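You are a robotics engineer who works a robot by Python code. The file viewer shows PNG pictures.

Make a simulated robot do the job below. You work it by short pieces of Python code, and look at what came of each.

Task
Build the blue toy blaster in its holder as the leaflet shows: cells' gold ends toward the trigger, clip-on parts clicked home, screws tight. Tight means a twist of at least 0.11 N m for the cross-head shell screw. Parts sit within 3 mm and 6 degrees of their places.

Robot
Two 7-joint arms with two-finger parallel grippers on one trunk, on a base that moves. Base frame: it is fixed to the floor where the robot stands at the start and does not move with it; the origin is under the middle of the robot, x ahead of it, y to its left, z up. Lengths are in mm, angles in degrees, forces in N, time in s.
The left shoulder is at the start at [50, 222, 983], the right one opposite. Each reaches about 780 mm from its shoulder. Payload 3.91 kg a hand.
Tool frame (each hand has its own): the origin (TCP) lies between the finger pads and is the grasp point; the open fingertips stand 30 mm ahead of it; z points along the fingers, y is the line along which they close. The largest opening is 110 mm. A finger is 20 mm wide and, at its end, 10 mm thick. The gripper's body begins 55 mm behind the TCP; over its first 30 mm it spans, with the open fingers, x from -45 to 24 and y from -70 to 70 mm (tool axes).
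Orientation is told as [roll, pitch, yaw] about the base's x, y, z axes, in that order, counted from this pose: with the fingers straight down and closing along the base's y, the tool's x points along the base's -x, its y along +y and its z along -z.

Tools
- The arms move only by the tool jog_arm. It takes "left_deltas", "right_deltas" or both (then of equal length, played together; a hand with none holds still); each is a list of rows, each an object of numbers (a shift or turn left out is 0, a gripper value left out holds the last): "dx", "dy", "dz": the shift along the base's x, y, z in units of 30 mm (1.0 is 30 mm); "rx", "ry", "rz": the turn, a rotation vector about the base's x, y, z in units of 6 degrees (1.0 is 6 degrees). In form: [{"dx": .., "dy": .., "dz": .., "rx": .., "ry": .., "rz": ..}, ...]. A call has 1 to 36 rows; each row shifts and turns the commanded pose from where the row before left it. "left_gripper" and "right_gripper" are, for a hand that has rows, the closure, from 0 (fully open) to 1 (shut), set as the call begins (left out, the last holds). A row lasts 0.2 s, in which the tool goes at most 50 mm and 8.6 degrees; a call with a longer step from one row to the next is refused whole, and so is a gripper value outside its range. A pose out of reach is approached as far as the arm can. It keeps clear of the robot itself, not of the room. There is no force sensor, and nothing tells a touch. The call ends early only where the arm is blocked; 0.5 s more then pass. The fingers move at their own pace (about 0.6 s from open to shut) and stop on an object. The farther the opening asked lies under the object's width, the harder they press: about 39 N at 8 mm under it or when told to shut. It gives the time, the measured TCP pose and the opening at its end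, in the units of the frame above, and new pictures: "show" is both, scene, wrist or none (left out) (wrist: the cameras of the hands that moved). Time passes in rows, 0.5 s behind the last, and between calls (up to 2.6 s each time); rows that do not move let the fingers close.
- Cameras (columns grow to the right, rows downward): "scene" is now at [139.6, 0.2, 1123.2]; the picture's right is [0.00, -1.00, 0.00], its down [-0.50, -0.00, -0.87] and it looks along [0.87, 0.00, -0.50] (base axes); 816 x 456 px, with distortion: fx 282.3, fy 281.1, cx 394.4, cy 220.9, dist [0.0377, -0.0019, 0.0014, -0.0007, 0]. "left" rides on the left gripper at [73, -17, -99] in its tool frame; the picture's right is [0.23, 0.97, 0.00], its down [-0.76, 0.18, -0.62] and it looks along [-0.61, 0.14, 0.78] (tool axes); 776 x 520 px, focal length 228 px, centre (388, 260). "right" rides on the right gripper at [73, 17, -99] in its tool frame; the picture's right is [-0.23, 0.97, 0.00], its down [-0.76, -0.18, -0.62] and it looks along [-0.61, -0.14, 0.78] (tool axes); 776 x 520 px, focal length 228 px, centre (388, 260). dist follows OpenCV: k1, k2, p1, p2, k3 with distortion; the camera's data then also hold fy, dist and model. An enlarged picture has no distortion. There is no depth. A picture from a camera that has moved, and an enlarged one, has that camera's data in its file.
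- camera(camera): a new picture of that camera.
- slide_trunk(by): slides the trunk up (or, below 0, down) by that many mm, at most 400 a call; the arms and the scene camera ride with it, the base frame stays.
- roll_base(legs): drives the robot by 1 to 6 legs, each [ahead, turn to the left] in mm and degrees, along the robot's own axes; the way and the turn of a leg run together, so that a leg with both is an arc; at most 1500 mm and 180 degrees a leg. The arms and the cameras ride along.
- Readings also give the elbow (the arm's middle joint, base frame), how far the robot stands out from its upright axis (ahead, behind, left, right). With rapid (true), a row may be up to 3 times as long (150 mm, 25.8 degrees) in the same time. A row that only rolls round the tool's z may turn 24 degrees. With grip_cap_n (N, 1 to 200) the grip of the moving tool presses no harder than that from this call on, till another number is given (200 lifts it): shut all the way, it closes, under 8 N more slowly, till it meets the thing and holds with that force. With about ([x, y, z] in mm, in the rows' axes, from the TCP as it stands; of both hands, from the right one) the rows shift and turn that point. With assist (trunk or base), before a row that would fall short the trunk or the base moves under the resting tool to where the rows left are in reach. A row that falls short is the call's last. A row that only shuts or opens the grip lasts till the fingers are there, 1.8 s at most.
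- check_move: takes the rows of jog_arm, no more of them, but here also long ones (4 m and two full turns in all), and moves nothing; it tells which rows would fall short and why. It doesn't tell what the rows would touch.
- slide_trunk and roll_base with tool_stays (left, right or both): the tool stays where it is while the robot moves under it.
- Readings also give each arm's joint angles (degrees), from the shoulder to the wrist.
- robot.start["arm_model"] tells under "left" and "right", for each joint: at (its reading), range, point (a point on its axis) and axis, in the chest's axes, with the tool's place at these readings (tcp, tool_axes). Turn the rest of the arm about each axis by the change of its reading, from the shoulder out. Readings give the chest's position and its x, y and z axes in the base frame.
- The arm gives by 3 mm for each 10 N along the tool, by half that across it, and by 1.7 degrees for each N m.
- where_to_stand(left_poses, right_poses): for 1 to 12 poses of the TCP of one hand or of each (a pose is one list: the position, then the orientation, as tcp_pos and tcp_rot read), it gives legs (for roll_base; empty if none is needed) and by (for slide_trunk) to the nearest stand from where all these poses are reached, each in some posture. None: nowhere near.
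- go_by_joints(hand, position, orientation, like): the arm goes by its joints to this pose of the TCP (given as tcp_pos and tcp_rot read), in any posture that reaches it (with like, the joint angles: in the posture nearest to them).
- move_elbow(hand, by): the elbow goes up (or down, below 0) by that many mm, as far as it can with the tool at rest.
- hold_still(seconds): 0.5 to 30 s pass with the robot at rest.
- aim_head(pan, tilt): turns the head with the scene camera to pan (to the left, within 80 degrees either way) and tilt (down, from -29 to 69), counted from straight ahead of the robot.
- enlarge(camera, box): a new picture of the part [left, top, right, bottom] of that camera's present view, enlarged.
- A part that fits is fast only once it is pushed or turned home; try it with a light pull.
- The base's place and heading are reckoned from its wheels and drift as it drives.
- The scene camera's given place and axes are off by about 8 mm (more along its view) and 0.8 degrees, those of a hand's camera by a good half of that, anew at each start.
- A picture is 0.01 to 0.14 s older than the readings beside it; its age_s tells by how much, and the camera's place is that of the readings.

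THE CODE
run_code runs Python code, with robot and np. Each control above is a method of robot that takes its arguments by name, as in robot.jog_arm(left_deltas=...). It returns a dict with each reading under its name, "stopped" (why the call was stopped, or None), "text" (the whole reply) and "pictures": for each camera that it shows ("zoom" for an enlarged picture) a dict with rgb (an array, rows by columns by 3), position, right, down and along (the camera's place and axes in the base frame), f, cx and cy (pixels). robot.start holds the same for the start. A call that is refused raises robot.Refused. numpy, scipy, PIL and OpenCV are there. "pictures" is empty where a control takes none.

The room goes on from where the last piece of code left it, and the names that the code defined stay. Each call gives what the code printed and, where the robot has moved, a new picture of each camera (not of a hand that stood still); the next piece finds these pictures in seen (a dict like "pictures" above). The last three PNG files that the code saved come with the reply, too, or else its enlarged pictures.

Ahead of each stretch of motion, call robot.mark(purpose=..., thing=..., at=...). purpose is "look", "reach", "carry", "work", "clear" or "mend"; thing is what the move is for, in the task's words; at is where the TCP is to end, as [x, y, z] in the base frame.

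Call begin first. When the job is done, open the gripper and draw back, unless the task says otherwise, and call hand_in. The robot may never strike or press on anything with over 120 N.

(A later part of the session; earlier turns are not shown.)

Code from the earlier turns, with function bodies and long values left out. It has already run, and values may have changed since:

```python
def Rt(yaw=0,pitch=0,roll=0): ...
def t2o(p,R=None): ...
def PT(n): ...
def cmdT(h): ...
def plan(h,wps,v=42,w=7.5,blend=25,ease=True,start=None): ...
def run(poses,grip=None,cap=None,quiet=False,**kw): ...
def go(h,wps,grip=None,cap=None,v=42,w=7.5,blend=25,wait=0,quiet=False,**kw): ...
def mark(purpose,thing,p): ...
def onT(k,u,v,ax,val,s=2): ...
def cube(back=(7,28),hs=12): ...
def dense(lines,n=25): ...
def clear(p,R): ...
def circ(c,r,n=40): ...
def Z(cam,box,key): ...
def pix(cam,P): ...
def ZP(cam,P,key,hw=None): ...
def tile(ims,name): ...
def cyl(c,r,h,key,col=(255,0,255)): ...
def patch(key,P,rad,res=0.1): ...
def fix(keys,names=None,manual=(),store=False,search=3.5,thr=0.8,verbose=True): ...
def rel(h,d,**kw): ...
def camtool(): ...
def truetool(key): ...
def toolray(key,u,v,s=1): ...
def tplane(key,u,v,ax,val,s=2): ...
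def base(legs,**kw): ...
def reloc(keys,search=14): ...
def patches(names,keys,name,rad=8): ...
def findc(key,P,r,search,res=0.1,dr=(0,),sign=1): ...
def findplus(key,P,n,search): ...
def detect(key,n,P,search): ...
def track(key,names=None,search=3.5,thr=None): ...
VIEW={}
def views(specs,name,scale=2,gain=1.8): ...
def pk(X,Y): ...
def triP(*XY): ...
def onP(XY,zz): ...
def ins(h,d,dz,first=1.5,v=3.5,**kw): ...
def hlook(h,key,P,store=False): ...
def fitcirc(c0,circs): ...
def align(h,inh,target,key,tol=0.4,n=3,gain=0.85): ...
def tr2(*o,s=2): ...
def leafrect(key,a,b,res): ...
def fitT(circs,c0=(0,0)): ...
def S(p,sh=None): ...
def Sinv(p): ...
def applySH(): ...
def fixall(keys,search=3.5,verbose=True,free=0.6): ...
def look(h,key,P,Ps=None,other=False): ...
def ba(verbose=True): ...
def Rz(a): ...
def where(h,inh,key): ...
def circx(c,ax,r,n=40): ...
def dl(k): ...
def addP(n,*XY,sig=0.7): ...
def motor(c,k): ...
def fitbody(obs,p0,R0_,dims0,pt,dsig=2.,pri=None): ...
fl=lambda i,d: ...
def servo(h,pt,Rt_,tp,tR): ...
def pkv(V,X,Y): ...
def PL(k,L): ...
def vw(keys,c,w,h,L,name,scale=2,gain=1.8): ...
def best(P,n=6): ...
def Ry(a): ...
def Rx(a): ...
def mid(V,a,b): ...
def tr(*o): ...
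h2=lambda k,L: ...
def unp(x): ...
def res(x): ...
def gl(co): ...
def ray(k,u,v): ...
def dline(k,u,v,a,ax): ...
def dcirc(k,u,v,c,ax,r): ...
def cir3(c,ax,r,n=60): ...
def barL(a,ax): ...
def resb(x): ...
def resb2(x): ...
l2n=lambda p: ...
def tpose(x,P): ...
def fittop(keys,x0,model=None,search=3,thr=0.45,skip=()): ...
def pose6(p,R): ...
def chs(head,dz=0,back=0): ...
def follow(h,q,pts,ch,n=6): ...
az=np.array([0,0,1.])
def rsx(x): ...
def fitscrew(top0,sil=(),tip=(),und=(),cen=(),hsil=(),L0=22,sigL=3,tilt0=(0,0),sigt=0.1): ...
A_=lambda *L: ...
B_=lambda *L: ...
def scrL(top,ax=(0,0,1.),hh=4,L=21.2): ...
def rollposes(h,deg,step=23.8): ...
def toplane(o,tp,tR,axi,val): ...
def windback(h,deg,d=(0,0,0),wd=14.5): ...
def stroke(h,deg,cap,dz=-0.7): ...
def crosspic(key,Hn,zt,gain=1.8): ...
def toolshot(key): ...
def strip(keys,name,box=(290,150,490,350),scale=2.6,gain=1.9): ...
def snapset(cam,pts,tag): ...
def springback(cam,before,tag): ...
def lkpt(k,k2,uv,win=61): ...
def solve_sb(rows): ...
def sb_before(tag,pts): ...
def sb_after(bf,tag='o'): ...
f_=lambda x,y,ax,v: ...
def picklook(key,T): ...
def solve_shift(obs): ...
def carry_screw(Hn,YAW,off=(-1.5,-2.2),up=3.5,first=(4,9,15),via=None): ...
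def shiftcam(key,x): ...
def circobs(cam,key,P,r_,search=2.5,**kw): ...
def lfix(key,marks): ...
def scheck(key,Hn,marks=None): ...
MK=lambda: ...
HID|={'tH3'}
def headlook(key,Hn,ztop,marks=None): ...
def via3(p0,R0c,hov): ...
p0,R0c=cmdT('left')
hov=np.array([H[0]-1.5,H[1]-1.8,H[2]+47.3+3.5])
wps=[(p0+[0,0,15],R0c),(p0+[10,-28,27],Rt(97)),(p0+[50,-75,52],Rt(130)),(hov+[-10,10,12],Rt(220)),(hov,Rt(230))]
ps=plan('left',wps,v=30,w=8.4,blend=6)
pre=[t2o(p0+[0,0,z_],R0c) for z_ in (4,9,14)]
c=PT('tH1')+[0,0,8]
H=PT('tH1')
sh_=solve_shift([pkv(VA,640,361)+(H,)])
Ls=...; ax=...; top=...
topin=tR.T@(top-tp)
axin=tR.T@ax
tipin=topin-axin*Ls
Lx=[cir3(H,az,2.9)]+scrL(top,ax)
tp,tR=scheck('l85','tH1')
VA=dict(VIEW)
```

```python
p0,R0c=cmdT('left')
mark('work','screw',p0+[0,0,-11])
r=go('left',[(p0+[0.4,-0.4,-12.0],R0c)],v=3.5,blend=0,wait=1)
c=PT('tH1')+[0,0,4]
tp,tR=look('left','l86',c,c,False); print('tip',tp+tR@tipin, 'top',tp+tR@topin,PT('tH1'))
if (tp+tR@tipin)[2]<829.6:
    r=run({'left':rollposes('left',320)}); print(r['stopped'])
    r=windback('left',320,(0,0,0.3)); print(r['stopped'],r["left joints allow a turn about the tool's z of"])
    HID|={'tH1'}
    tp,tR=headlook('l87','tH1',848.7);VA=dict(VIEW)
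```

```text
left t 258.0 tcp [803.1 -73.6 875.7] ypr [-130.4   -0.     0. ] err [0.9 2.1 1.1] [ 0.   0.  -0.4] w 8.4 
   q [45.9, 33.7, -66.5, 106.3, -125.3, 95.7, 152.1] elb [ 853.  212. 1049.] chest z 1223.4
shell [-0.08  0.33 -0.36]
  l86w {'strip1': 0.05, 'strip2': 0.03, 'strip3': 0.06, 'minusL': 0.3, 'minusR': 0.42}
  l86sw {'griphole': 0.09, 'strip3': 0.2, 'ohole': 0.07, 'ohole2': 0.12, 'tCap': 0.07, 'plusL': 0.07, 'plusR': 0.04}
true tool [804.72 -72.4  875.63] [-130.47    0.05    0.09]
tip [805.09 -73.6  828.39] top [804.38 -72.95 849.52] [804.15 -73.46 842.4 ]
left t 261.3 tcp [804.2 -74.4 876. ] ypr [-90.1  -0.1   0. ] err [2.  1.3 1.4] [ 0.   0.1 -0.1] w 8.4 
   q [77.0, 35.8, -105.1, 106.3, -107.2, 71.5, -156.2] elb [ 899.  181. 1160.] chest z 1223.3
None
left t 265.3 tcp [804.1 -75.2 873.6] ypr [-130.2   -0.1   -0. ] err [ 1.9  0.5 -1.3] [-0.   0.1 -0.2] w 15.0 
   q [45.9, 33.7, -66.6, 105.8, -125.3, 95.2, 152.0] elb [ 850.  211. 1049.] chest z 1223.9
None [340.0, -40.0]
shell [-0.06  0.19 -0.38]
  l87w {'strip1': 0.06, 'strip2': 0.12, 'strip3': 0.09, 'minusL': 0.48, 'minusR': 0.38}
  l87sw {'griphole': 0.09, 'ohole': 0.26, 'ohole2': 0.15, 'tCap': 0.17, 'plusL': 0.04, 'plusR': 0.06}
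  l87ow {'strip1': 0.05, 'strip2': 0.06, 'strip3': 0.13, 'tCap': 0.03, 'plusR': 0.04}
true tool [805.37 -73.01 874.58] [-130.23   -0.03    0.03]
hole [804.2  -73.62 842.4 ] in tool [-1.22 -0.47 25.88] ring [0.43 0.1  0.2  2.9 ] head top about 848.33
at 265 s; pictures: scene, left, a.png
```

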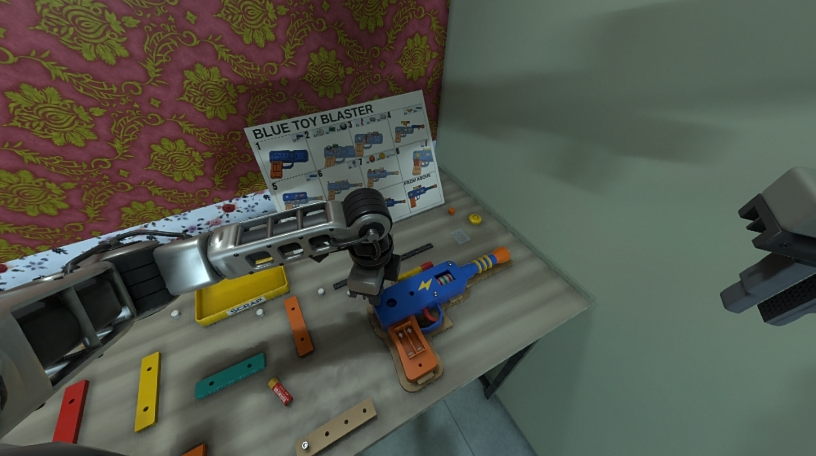

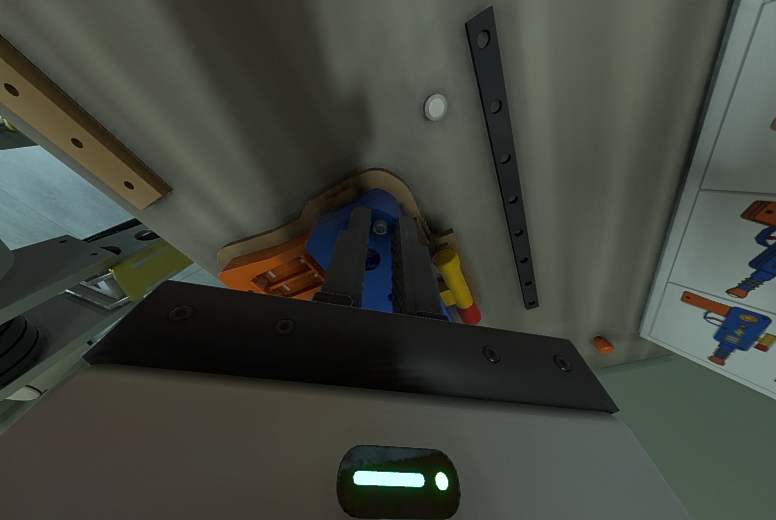

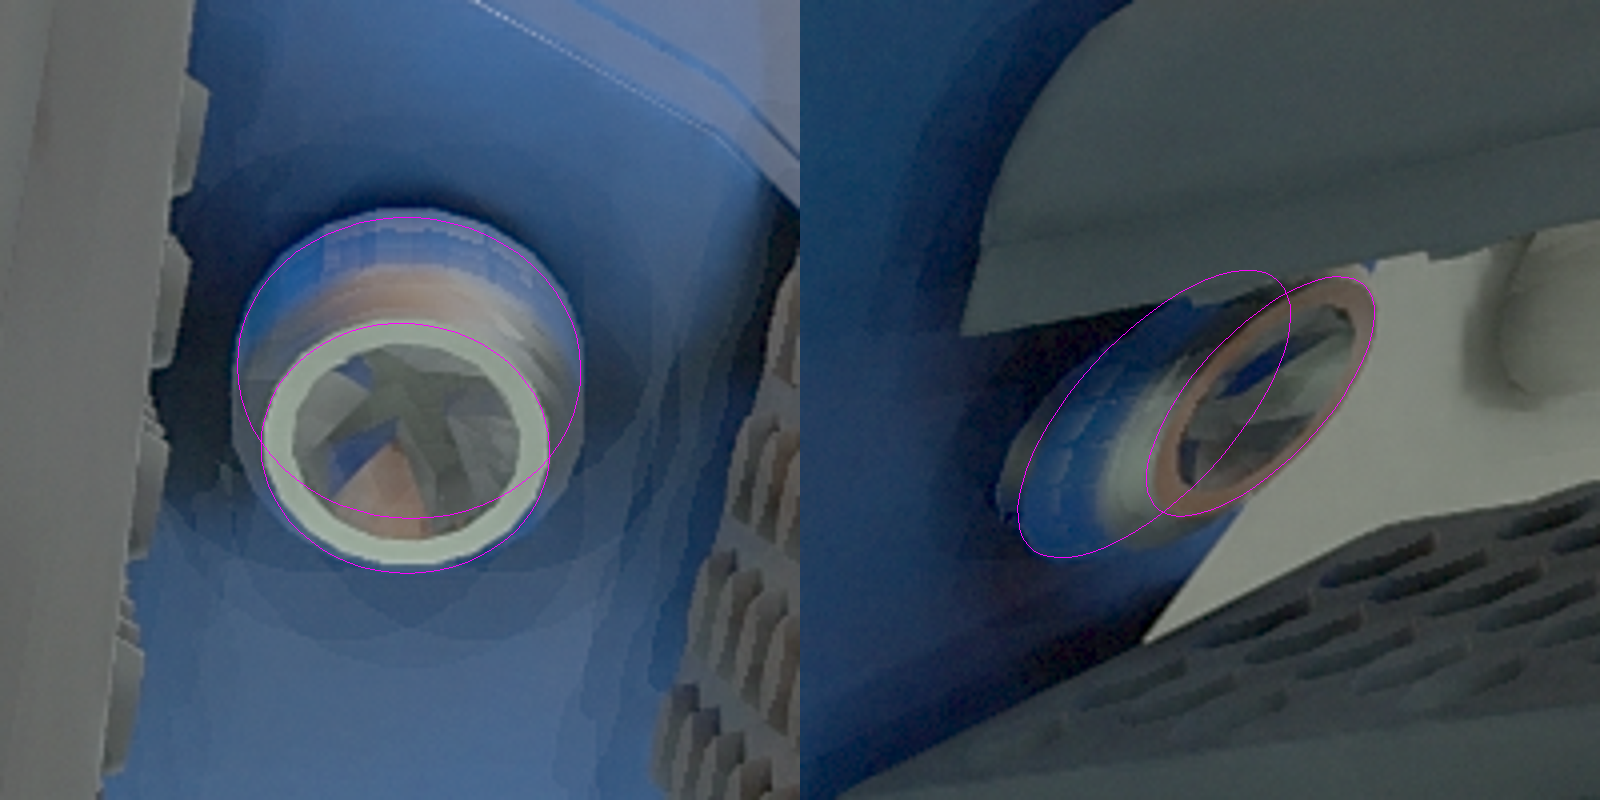

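```python
for i,(dzs,db,back) in enumerate([(-0.6,(-0.5,-0.2,0),320),(-0.5,(0,0,0),320),(-0.4,(0,0,0.1),220)]):
    r=stroke('left',320,18,dz=dzs)
    if r['stopped']: print(r['text']); break
    r=windback('left',back,db)
    if r['stopped']: print(r['text']); break
tp,tR=headlook('l88','tH1',846.6);VA=dict(VIEW)
```

```text
left t 269.5 tcp [804.  -73.4 873.8] ypr [-90.   -0.4   0. ] err [ 1.8  2.3 -0.5] [ 0.   0.4 -0. ] w 7.8 
   q [77.0, 35.6, -105.3, 105.8, -107.0, 71.3, -156.4] elb [ 896.  183. 1160.] chest z 1223.7
left t 273.3 tcp [803.4 -74.2 872.4] ypr [-130.    -0.     0.3] err [ 1.6  1.7 -1.9] [ 0.3  0.  -0. ] w 14.9 
   q [46.0, 33.6, -67.1, 105.9, -125.4, 95.2, 152.6] elb [ 851.  208. 1050.] chest z 1222.8
left t 277.4 tcp [803.7 -74.8 872.1] ypr [-90.5  -0.1   0. ] err [ 2.   1.1 -1.7] [ 0.   0.1 -0.5] w 7.7 
   q [77.9, 35.1, -106.9, 105.6, -106.8, 70.1, -156.2] elb [ 898.  177. 1167.] chest z 1224.3
left t 281.3 tcp [803.3 -73.8 874.2] ypr [-130.1    0.1   -0.1] err [1.6 2.1 0.4] [-0.1 -0.1 -0.1] w 14.9 
   q [46.3, 34.0, -67.3, 106.1, -125.0, 94.7, 152.6] elb [ 851.  214. 1052.] chest z 1223.6
left t 285.5 tcp [803.8 -76.  871.8] ypr [-90.3  -0.2  -0.1] err [ 2.1 -0.1 -1.6] [-0.1  0.2 -0.3] w 7.7 
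   q [78.5, 35.2, -107.1, 106.0, -106.3, 70.1, -155.9] elb [ 899.  178. 1165.] chest z 1221.4
left t 288.6 tcp [804.3 -76.2 871.5] ypr [130.   -0.2  -0.2] err [ 2.6 -0.3 -2. ] [-0.2  0.2 -0. ] w 14.6 
   q [57.9, 36.6, -81.8, 105.9, -117.6, 85.8, 57.8] elb [ 874.  205. 1089.] chest z 1222.5
shell [-0.42 -0.15 -0.32]
  l88w {'griphole': 0.35, 'ohole': 0.15, 'ohole2': 0.06, 'tCap': 0.05, 'minusR': 0.28}
  l88sw {'griphole': 0.06, 'ohole': 0.05, 'ohole2': 0.16, 'tCap': 0.24, 'plusL': 0.03, 'plusR': 0.03}
  l88ow {'strip1': 0.04, 'strip2': 0.04, 'strip3': 0.13, 'strip7': 0.1, 'plusR': 0.01}
true tool [804.75 -73.94 872.37] [129.99  -0.1   -0.18]
hole [803.76 -73.93 842.4 ] in tool [-0.68  0.66 25.77] ring [ 0.36 -0.1   0.1   2.9 ] head top about 846.84
at 289 s; pictures: scene, left, a.png
```

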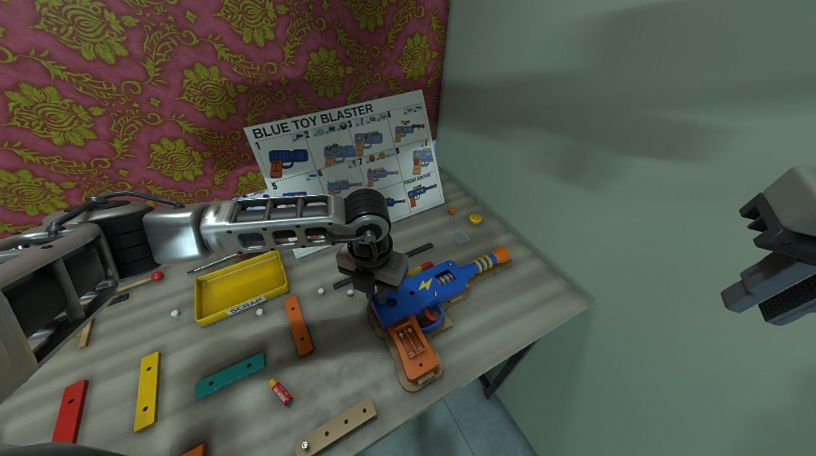

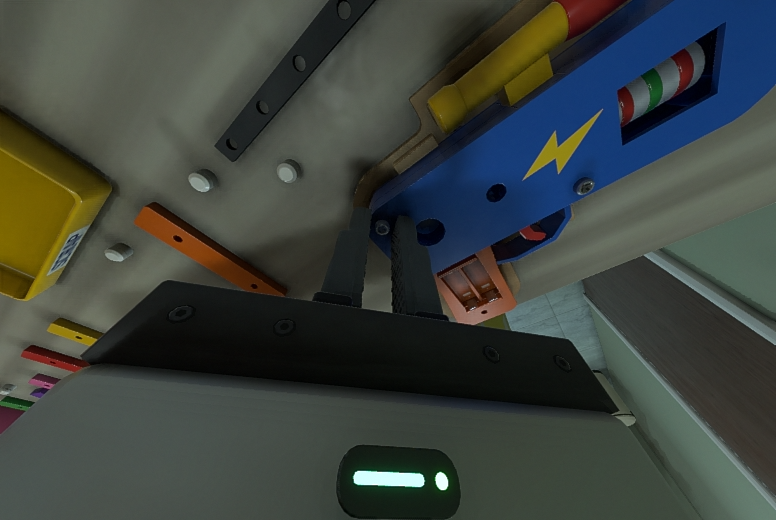

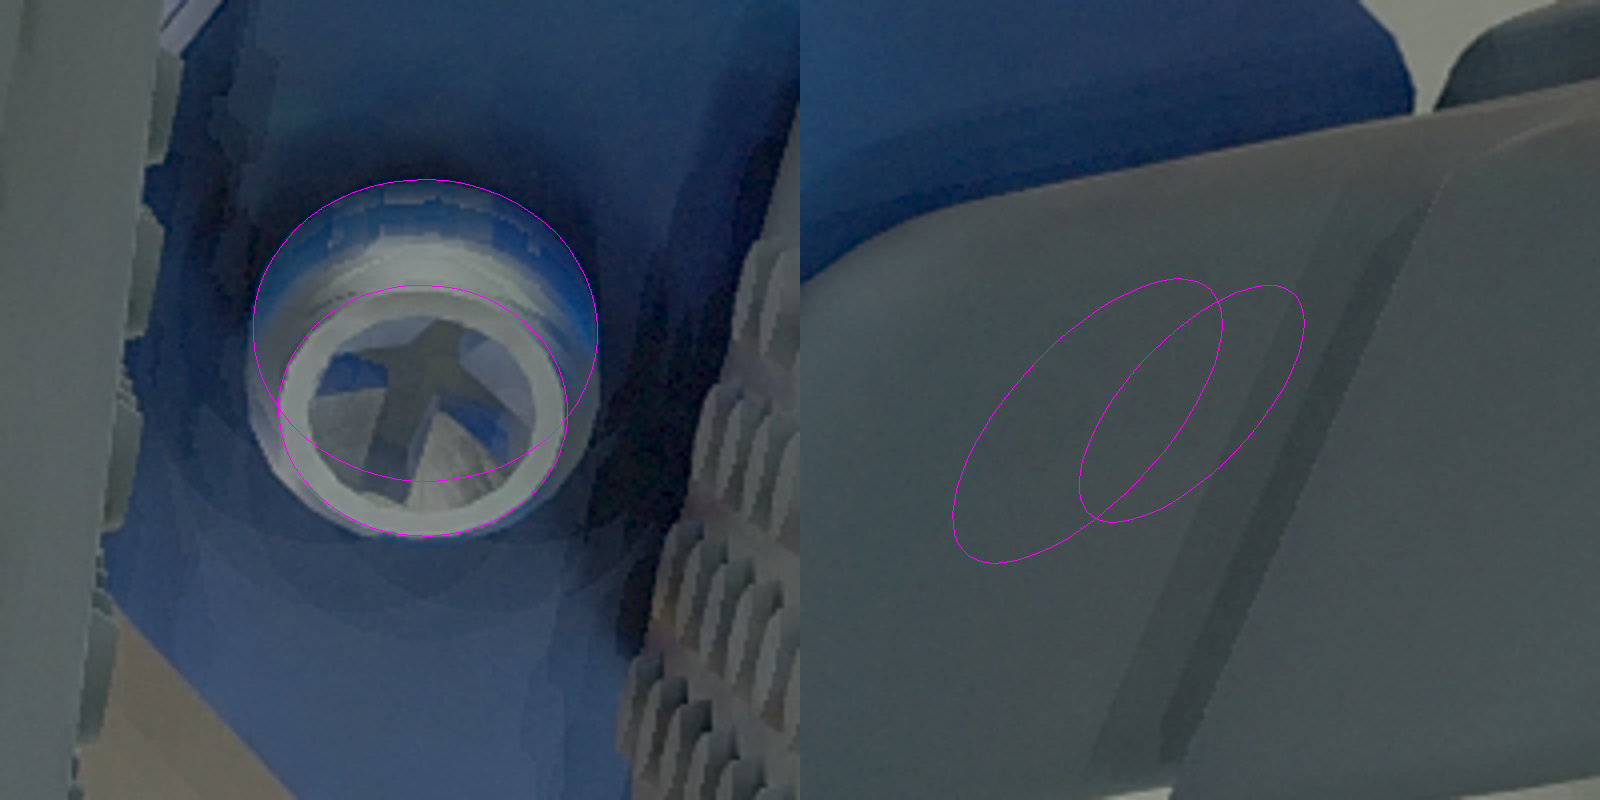

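```python
toolshot('u4')
rel('left',[-0.3,0,0.7],quiet=True)
r=stroke('left',205,30,dz=0); toolshot('u5')
strip(['u4','u5'],'a.png',box=(240,130,520,390))
```

```text
left t 292.1 tcp [803.  -74.1 873.2] ypr [-75.4   0.1  -0.2] err [ 1.6  1.8 -1. ] [-0.2 -0.1 -0.4] w 7.4 
   q [77.1, 35.5, -105.7, 106.2, -107.5, 71.2, -140.9] elb [ 898.  180. 1162.] chest z 1223.8
at 292 s; pictures: scene, left, a.png
```

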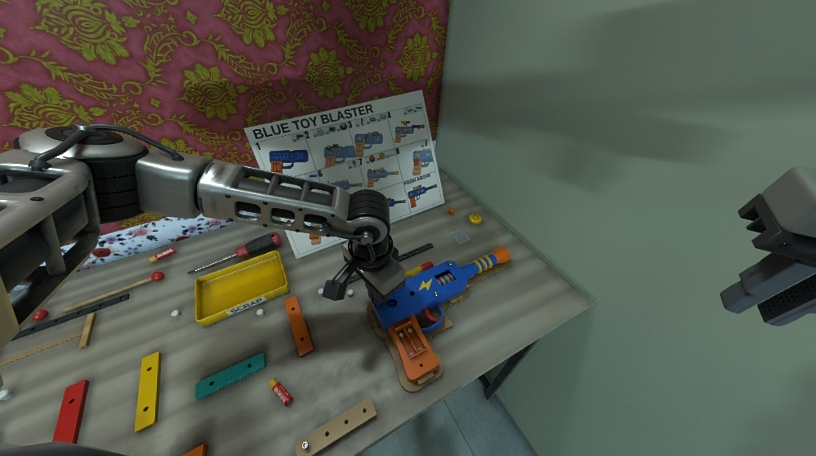

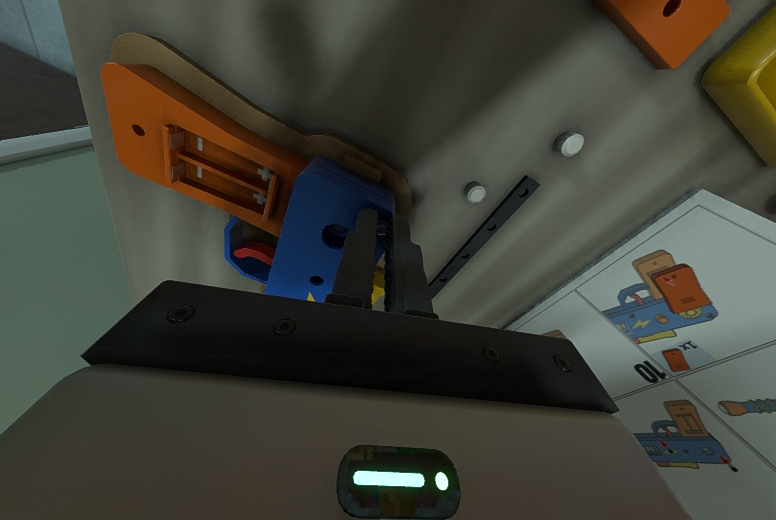

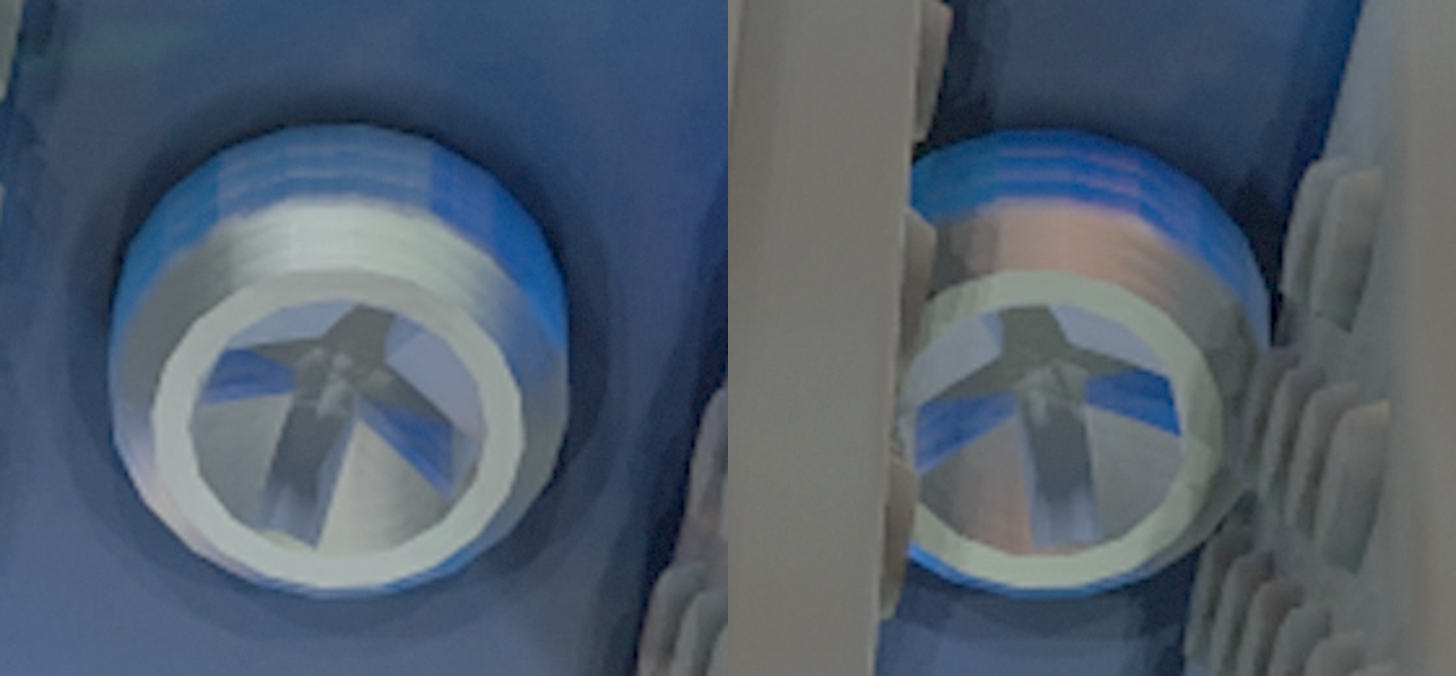

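```python
cbay=np.array([709,-94,828])
tp,tR=look('left','l89',cbay,cbay,True)
vw(['l89'],None,776,520,[],'a.png',scale=2);VA=dict(VIEW)
vw(['l89o'],None,776,520,[],'b.png',scale=2);VB=dict(VIEW)
vw(['l89s'],cbay,500,400,[],'c.png',scale=2.5);VC=dict(VIEW)
print(best(cbay,10))
```

```text
shell [-0.46 -0.19 -0.17]
  l89w {'tCap': 0.08, 'plusL': 0.15, 'minusL': 0.74, 'minusR': 0.3}
  l89sw {'griphole': 0.05, 'ohole': 0.12, 'ohole2': 0.23, 'tCap': 0.2, 'plusL': 0.07, 'plusR': 0.08}
  l89ow {'strip1': 0.07, 'strip2': 0.1, 'strip3': 0.12, 'strip7': 0.02, 'tCap': 0.13, 'plusR': 0.03}
true tool [802.78 -72.39 873.27] [-75.44   0.06  -0.07]
[(np.float64(7.76), 'l89', 'left'), (np.float64(5.17), 'l23s', 'scene'), (np.float64(5.17), 'l21s', 'scene'), (np.float64(4.66), 's30t', 'scene'), (np.float64(3.53), 'r11w', 'right'), (np.float64(3.48), 'l23w', 'left'), (np.float64(3.31), 'l22_2', 'left'), (np.float64(3.31), 'l22_1', 'left'), (np.float64(3.3), 'l22_0', 'left'), (np.float64(3.3), 'l21w', 'left')]
at 292 s; pictures: a.png, b.png, c.png
```

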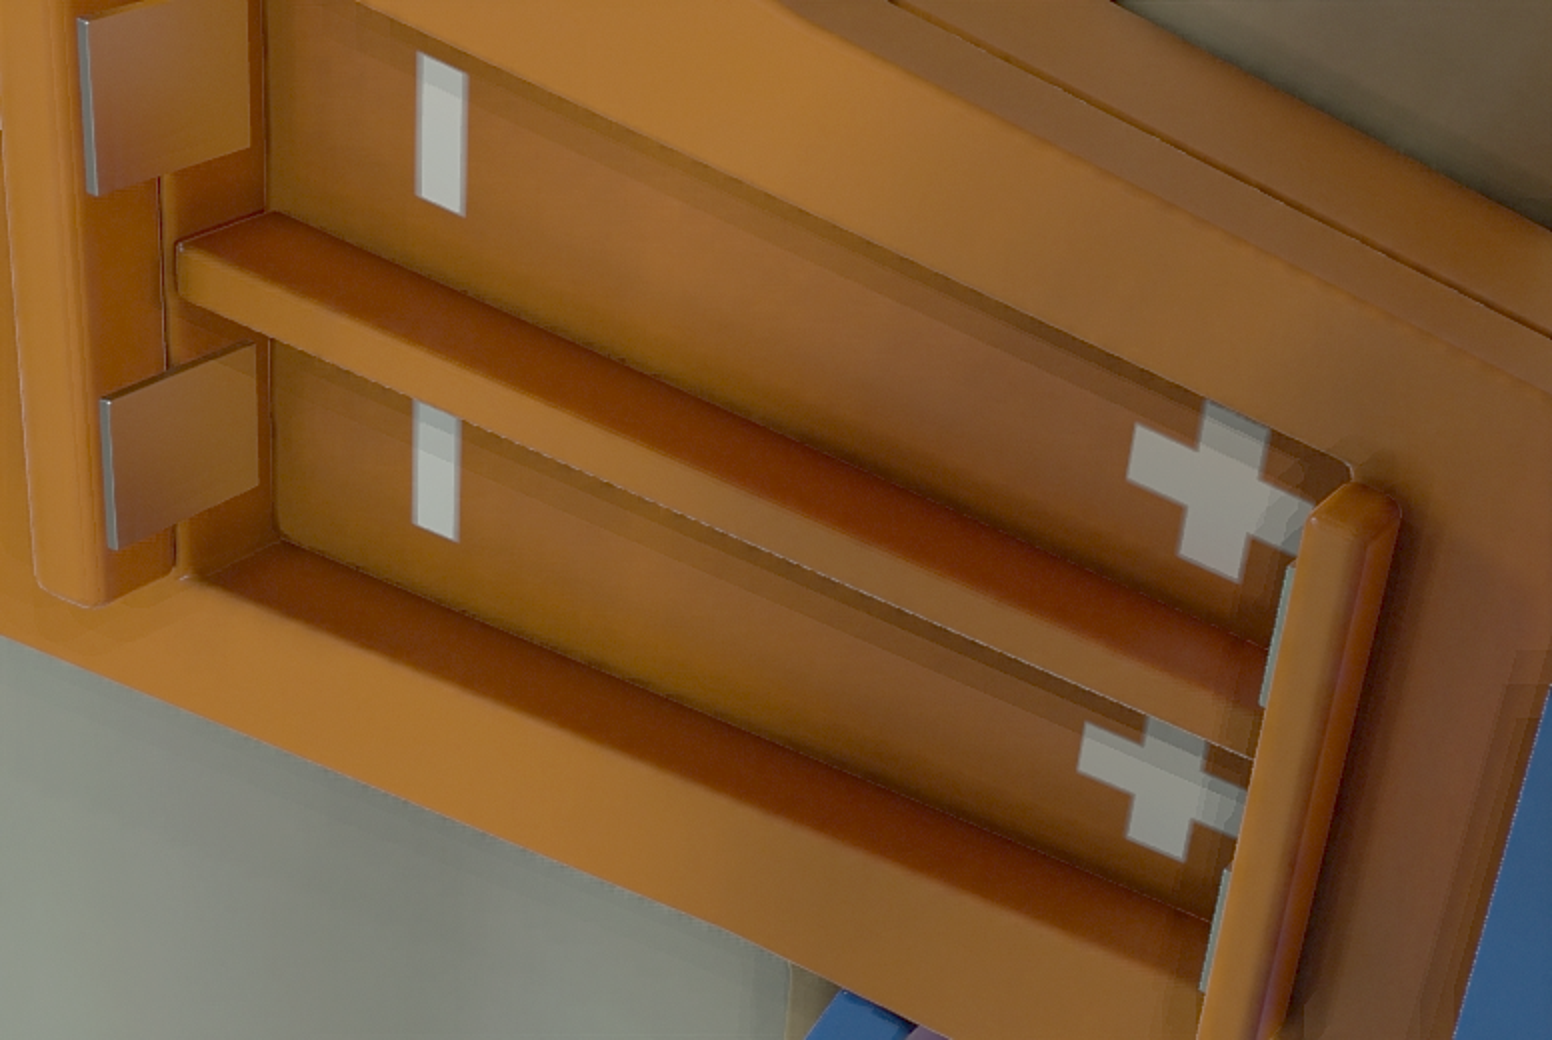

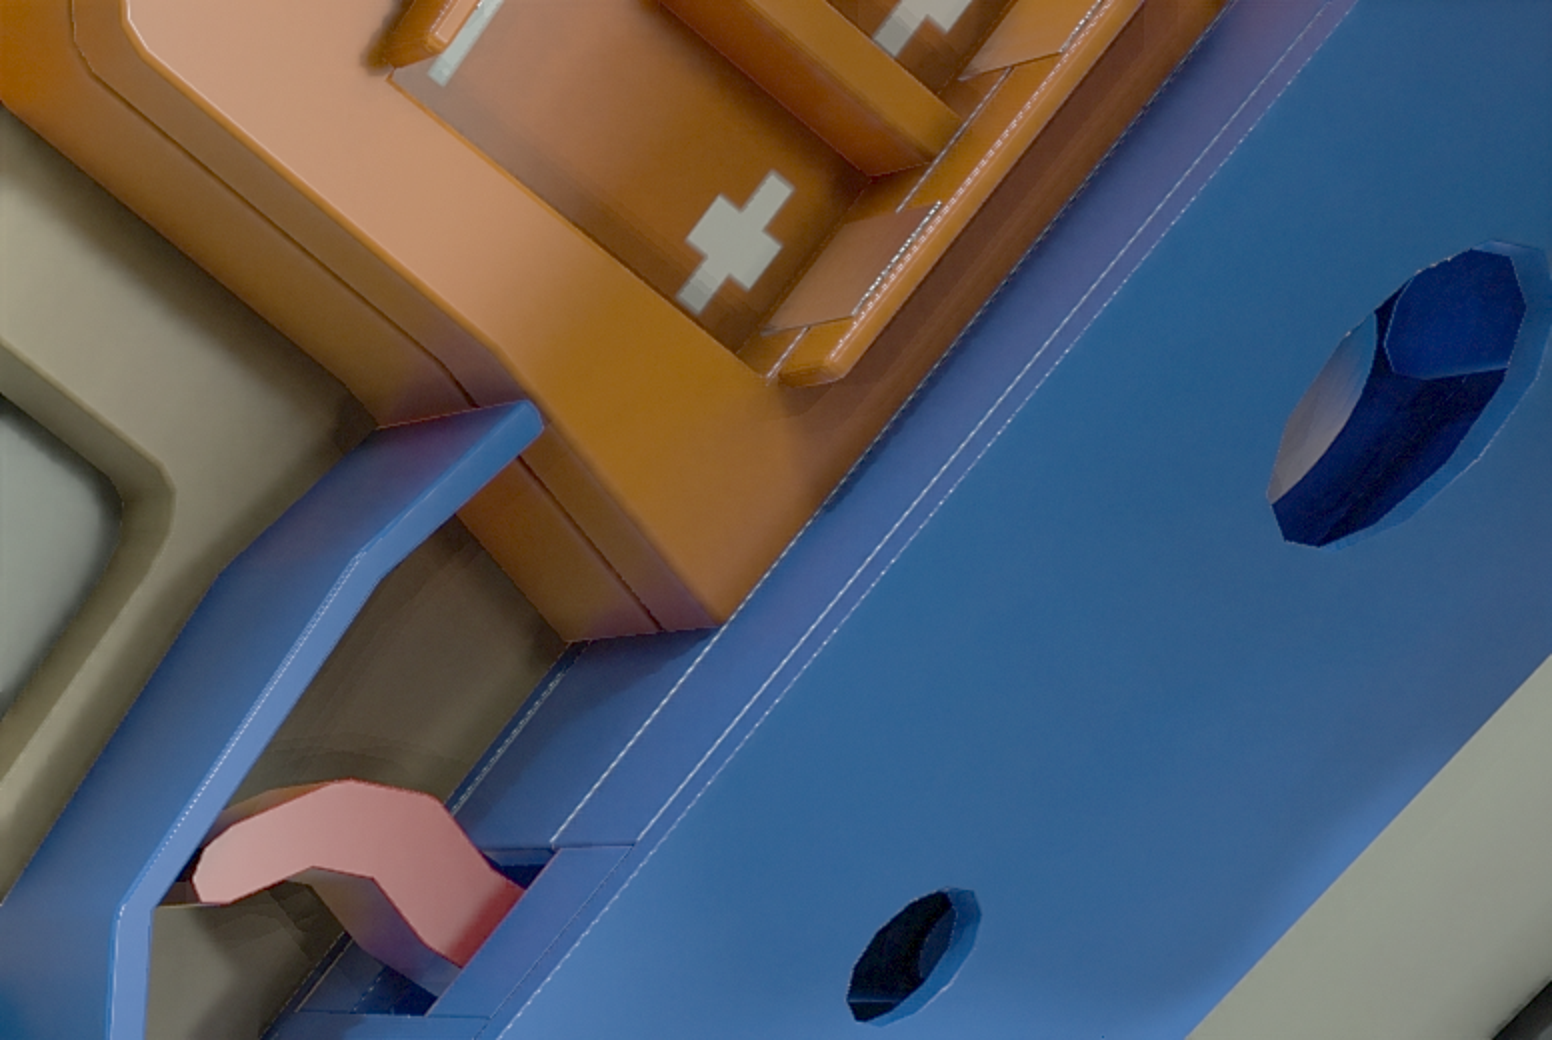

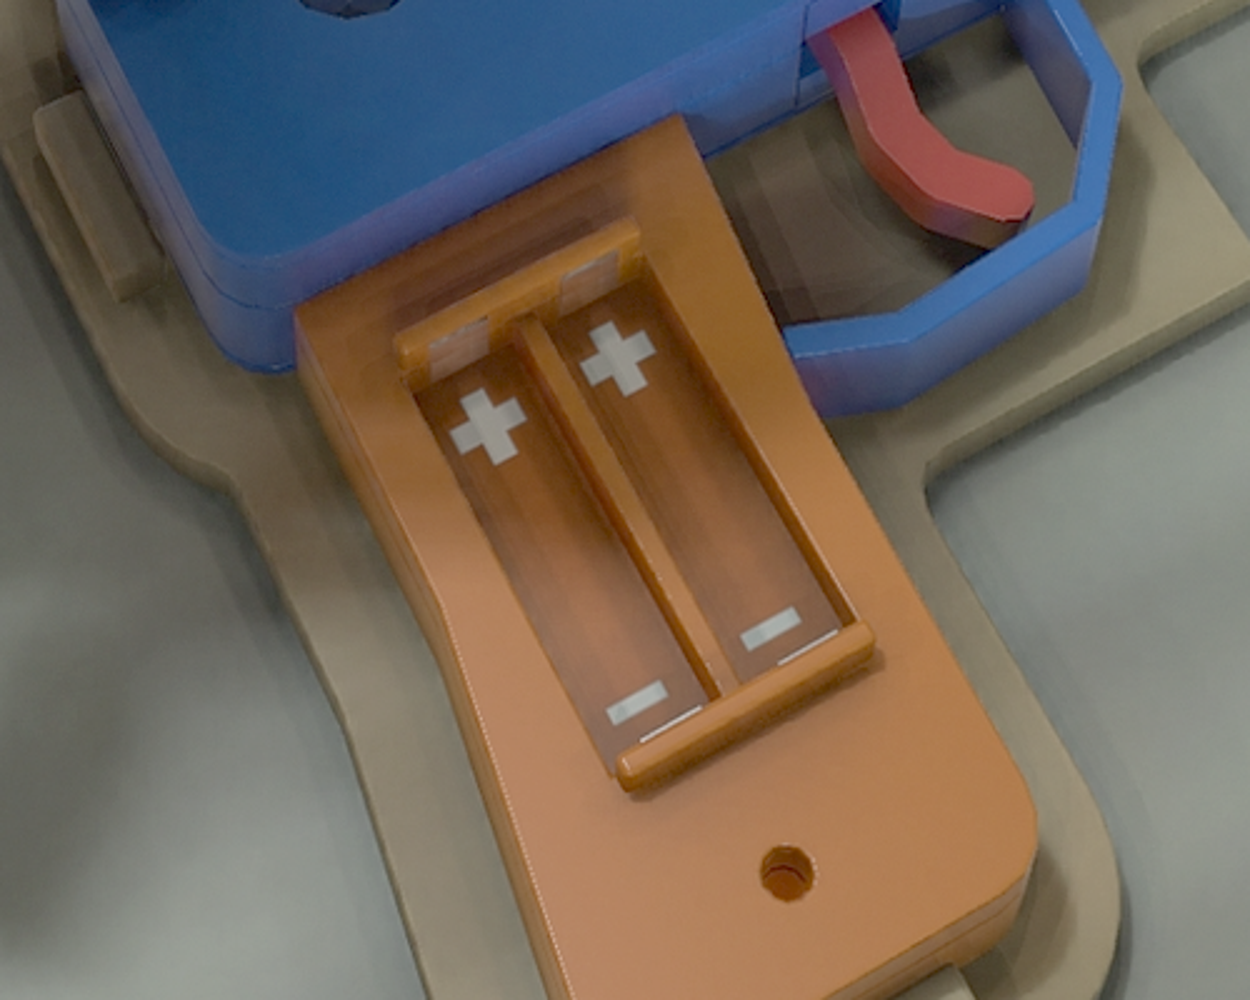

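```python
def Sinv(P):
    P=np.asarray(P,float); Q=P.copy()
    for _ in range(3): Q=Q-(S(Q)-P)
    return np.round(Q,2)
o=lambda V,q,z:Sinv(onT(*pkv(V,*q),2,z,1))
print('floor R outer minus',o(VA,(280,540),821.5),'divider base',o(VA,(275,213),821.5))
print('divider top',o(VA,(178,247),828.3),o(VA,(178,300),828.3),o(VA,(1255,757),828.3),'R outer top',o(VA,(185,578),828.3),o(VA,(1198,987),828.3),'L outer top plus',o(VA,(1352,468),828.3))
print('scene: L outer',o(VC,(410,392),828.3),o(VC,(612,778),828.3),'R outer',o(VC,(645,262),828.3),o(VC,(858,618),828.3))
print('minus plate R',[Sinv(tr(pkv(VA,*a),pkv(VC,*b))[0]) for a,b in [((108,402),(778,663)),((116,548),(836,632))]])
print('plus plate R',[Sinv(tr(pkv(VA,*a),pkv(VC,*b),pkv(VB,*c_))[0]) for a,b,c_ in [((1223,868),(560,281),(937,203)),((1201,988),(618,250),(854,315))]])
print('plus wall top end L',Sinv(tr(pkv(VA,1335,535),pkv(VC,400,345))[0]),'minus wall top end R',Sinv(tr(pkv(VA,62,590),pkv(VC,866,632))[0]))
print('grip corners',o(VC,(296,312),828.3),o(VC,(680,115),828.3),o(VC,(442,615),828.3),o(VC,(800,385),828.3),o(VC,(1030,810),828.3),'hole',o(VC,(788,872),828.3))
vw(['c1a'],None,776,520,[],'a.png',scale=2);VA=dict(VIEW)
ZP('scene',np.array([742,128,807]),'c1s'); vw(['c1s'],np.array([742,128,807]),400,300,[],'b.png',scale=3);VB=dict(VIEW)
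```

```text
floor R outer minus [ 683.37 -110.85  821.5 ] divider base [683.41 -92.7  821.5 ]
divider top [683.48 -92.59 828.3 ] [683.4  -95.32 828.3 ] [733.09 -95.   828.3 ] R outer top [ 683.23 -110.5   828.3 ] [ 732.68 -110.5   828.3 ] L outer top plus [734.67 -77.18 828.3 ]
scene: L outer [732.61 -77.28 828.3 ] [682.63 -77.08 828.3 ] R outer [ 733.53 -110.49  828.3 ] [ 684.79 -111.12  828.3 ]
minus plate R [array([683.35, -99.14, 833.04]), array([ 683.28, -106.91,  832.95])]
plus plate R [array([734.23, -99.05, 833.14]), array([ 734.38, -106.96,  833.34])]
plus wall top end L [736.1  -77.88 834.01] minus wall top end R [ 681.45 -109.78  833.87]
grip corners [747.92 -69.5  828.3 ] [ 748.2  -123.98  828.3 ] [707.55 -68.42 828.3 ] [ 711.45 -119.42  828.3 ] [ 657.8  -117.12  828.3 ] hole [664.81 -89.58 828.3 ]
at 292 s; pictures: a.png, b.png
```

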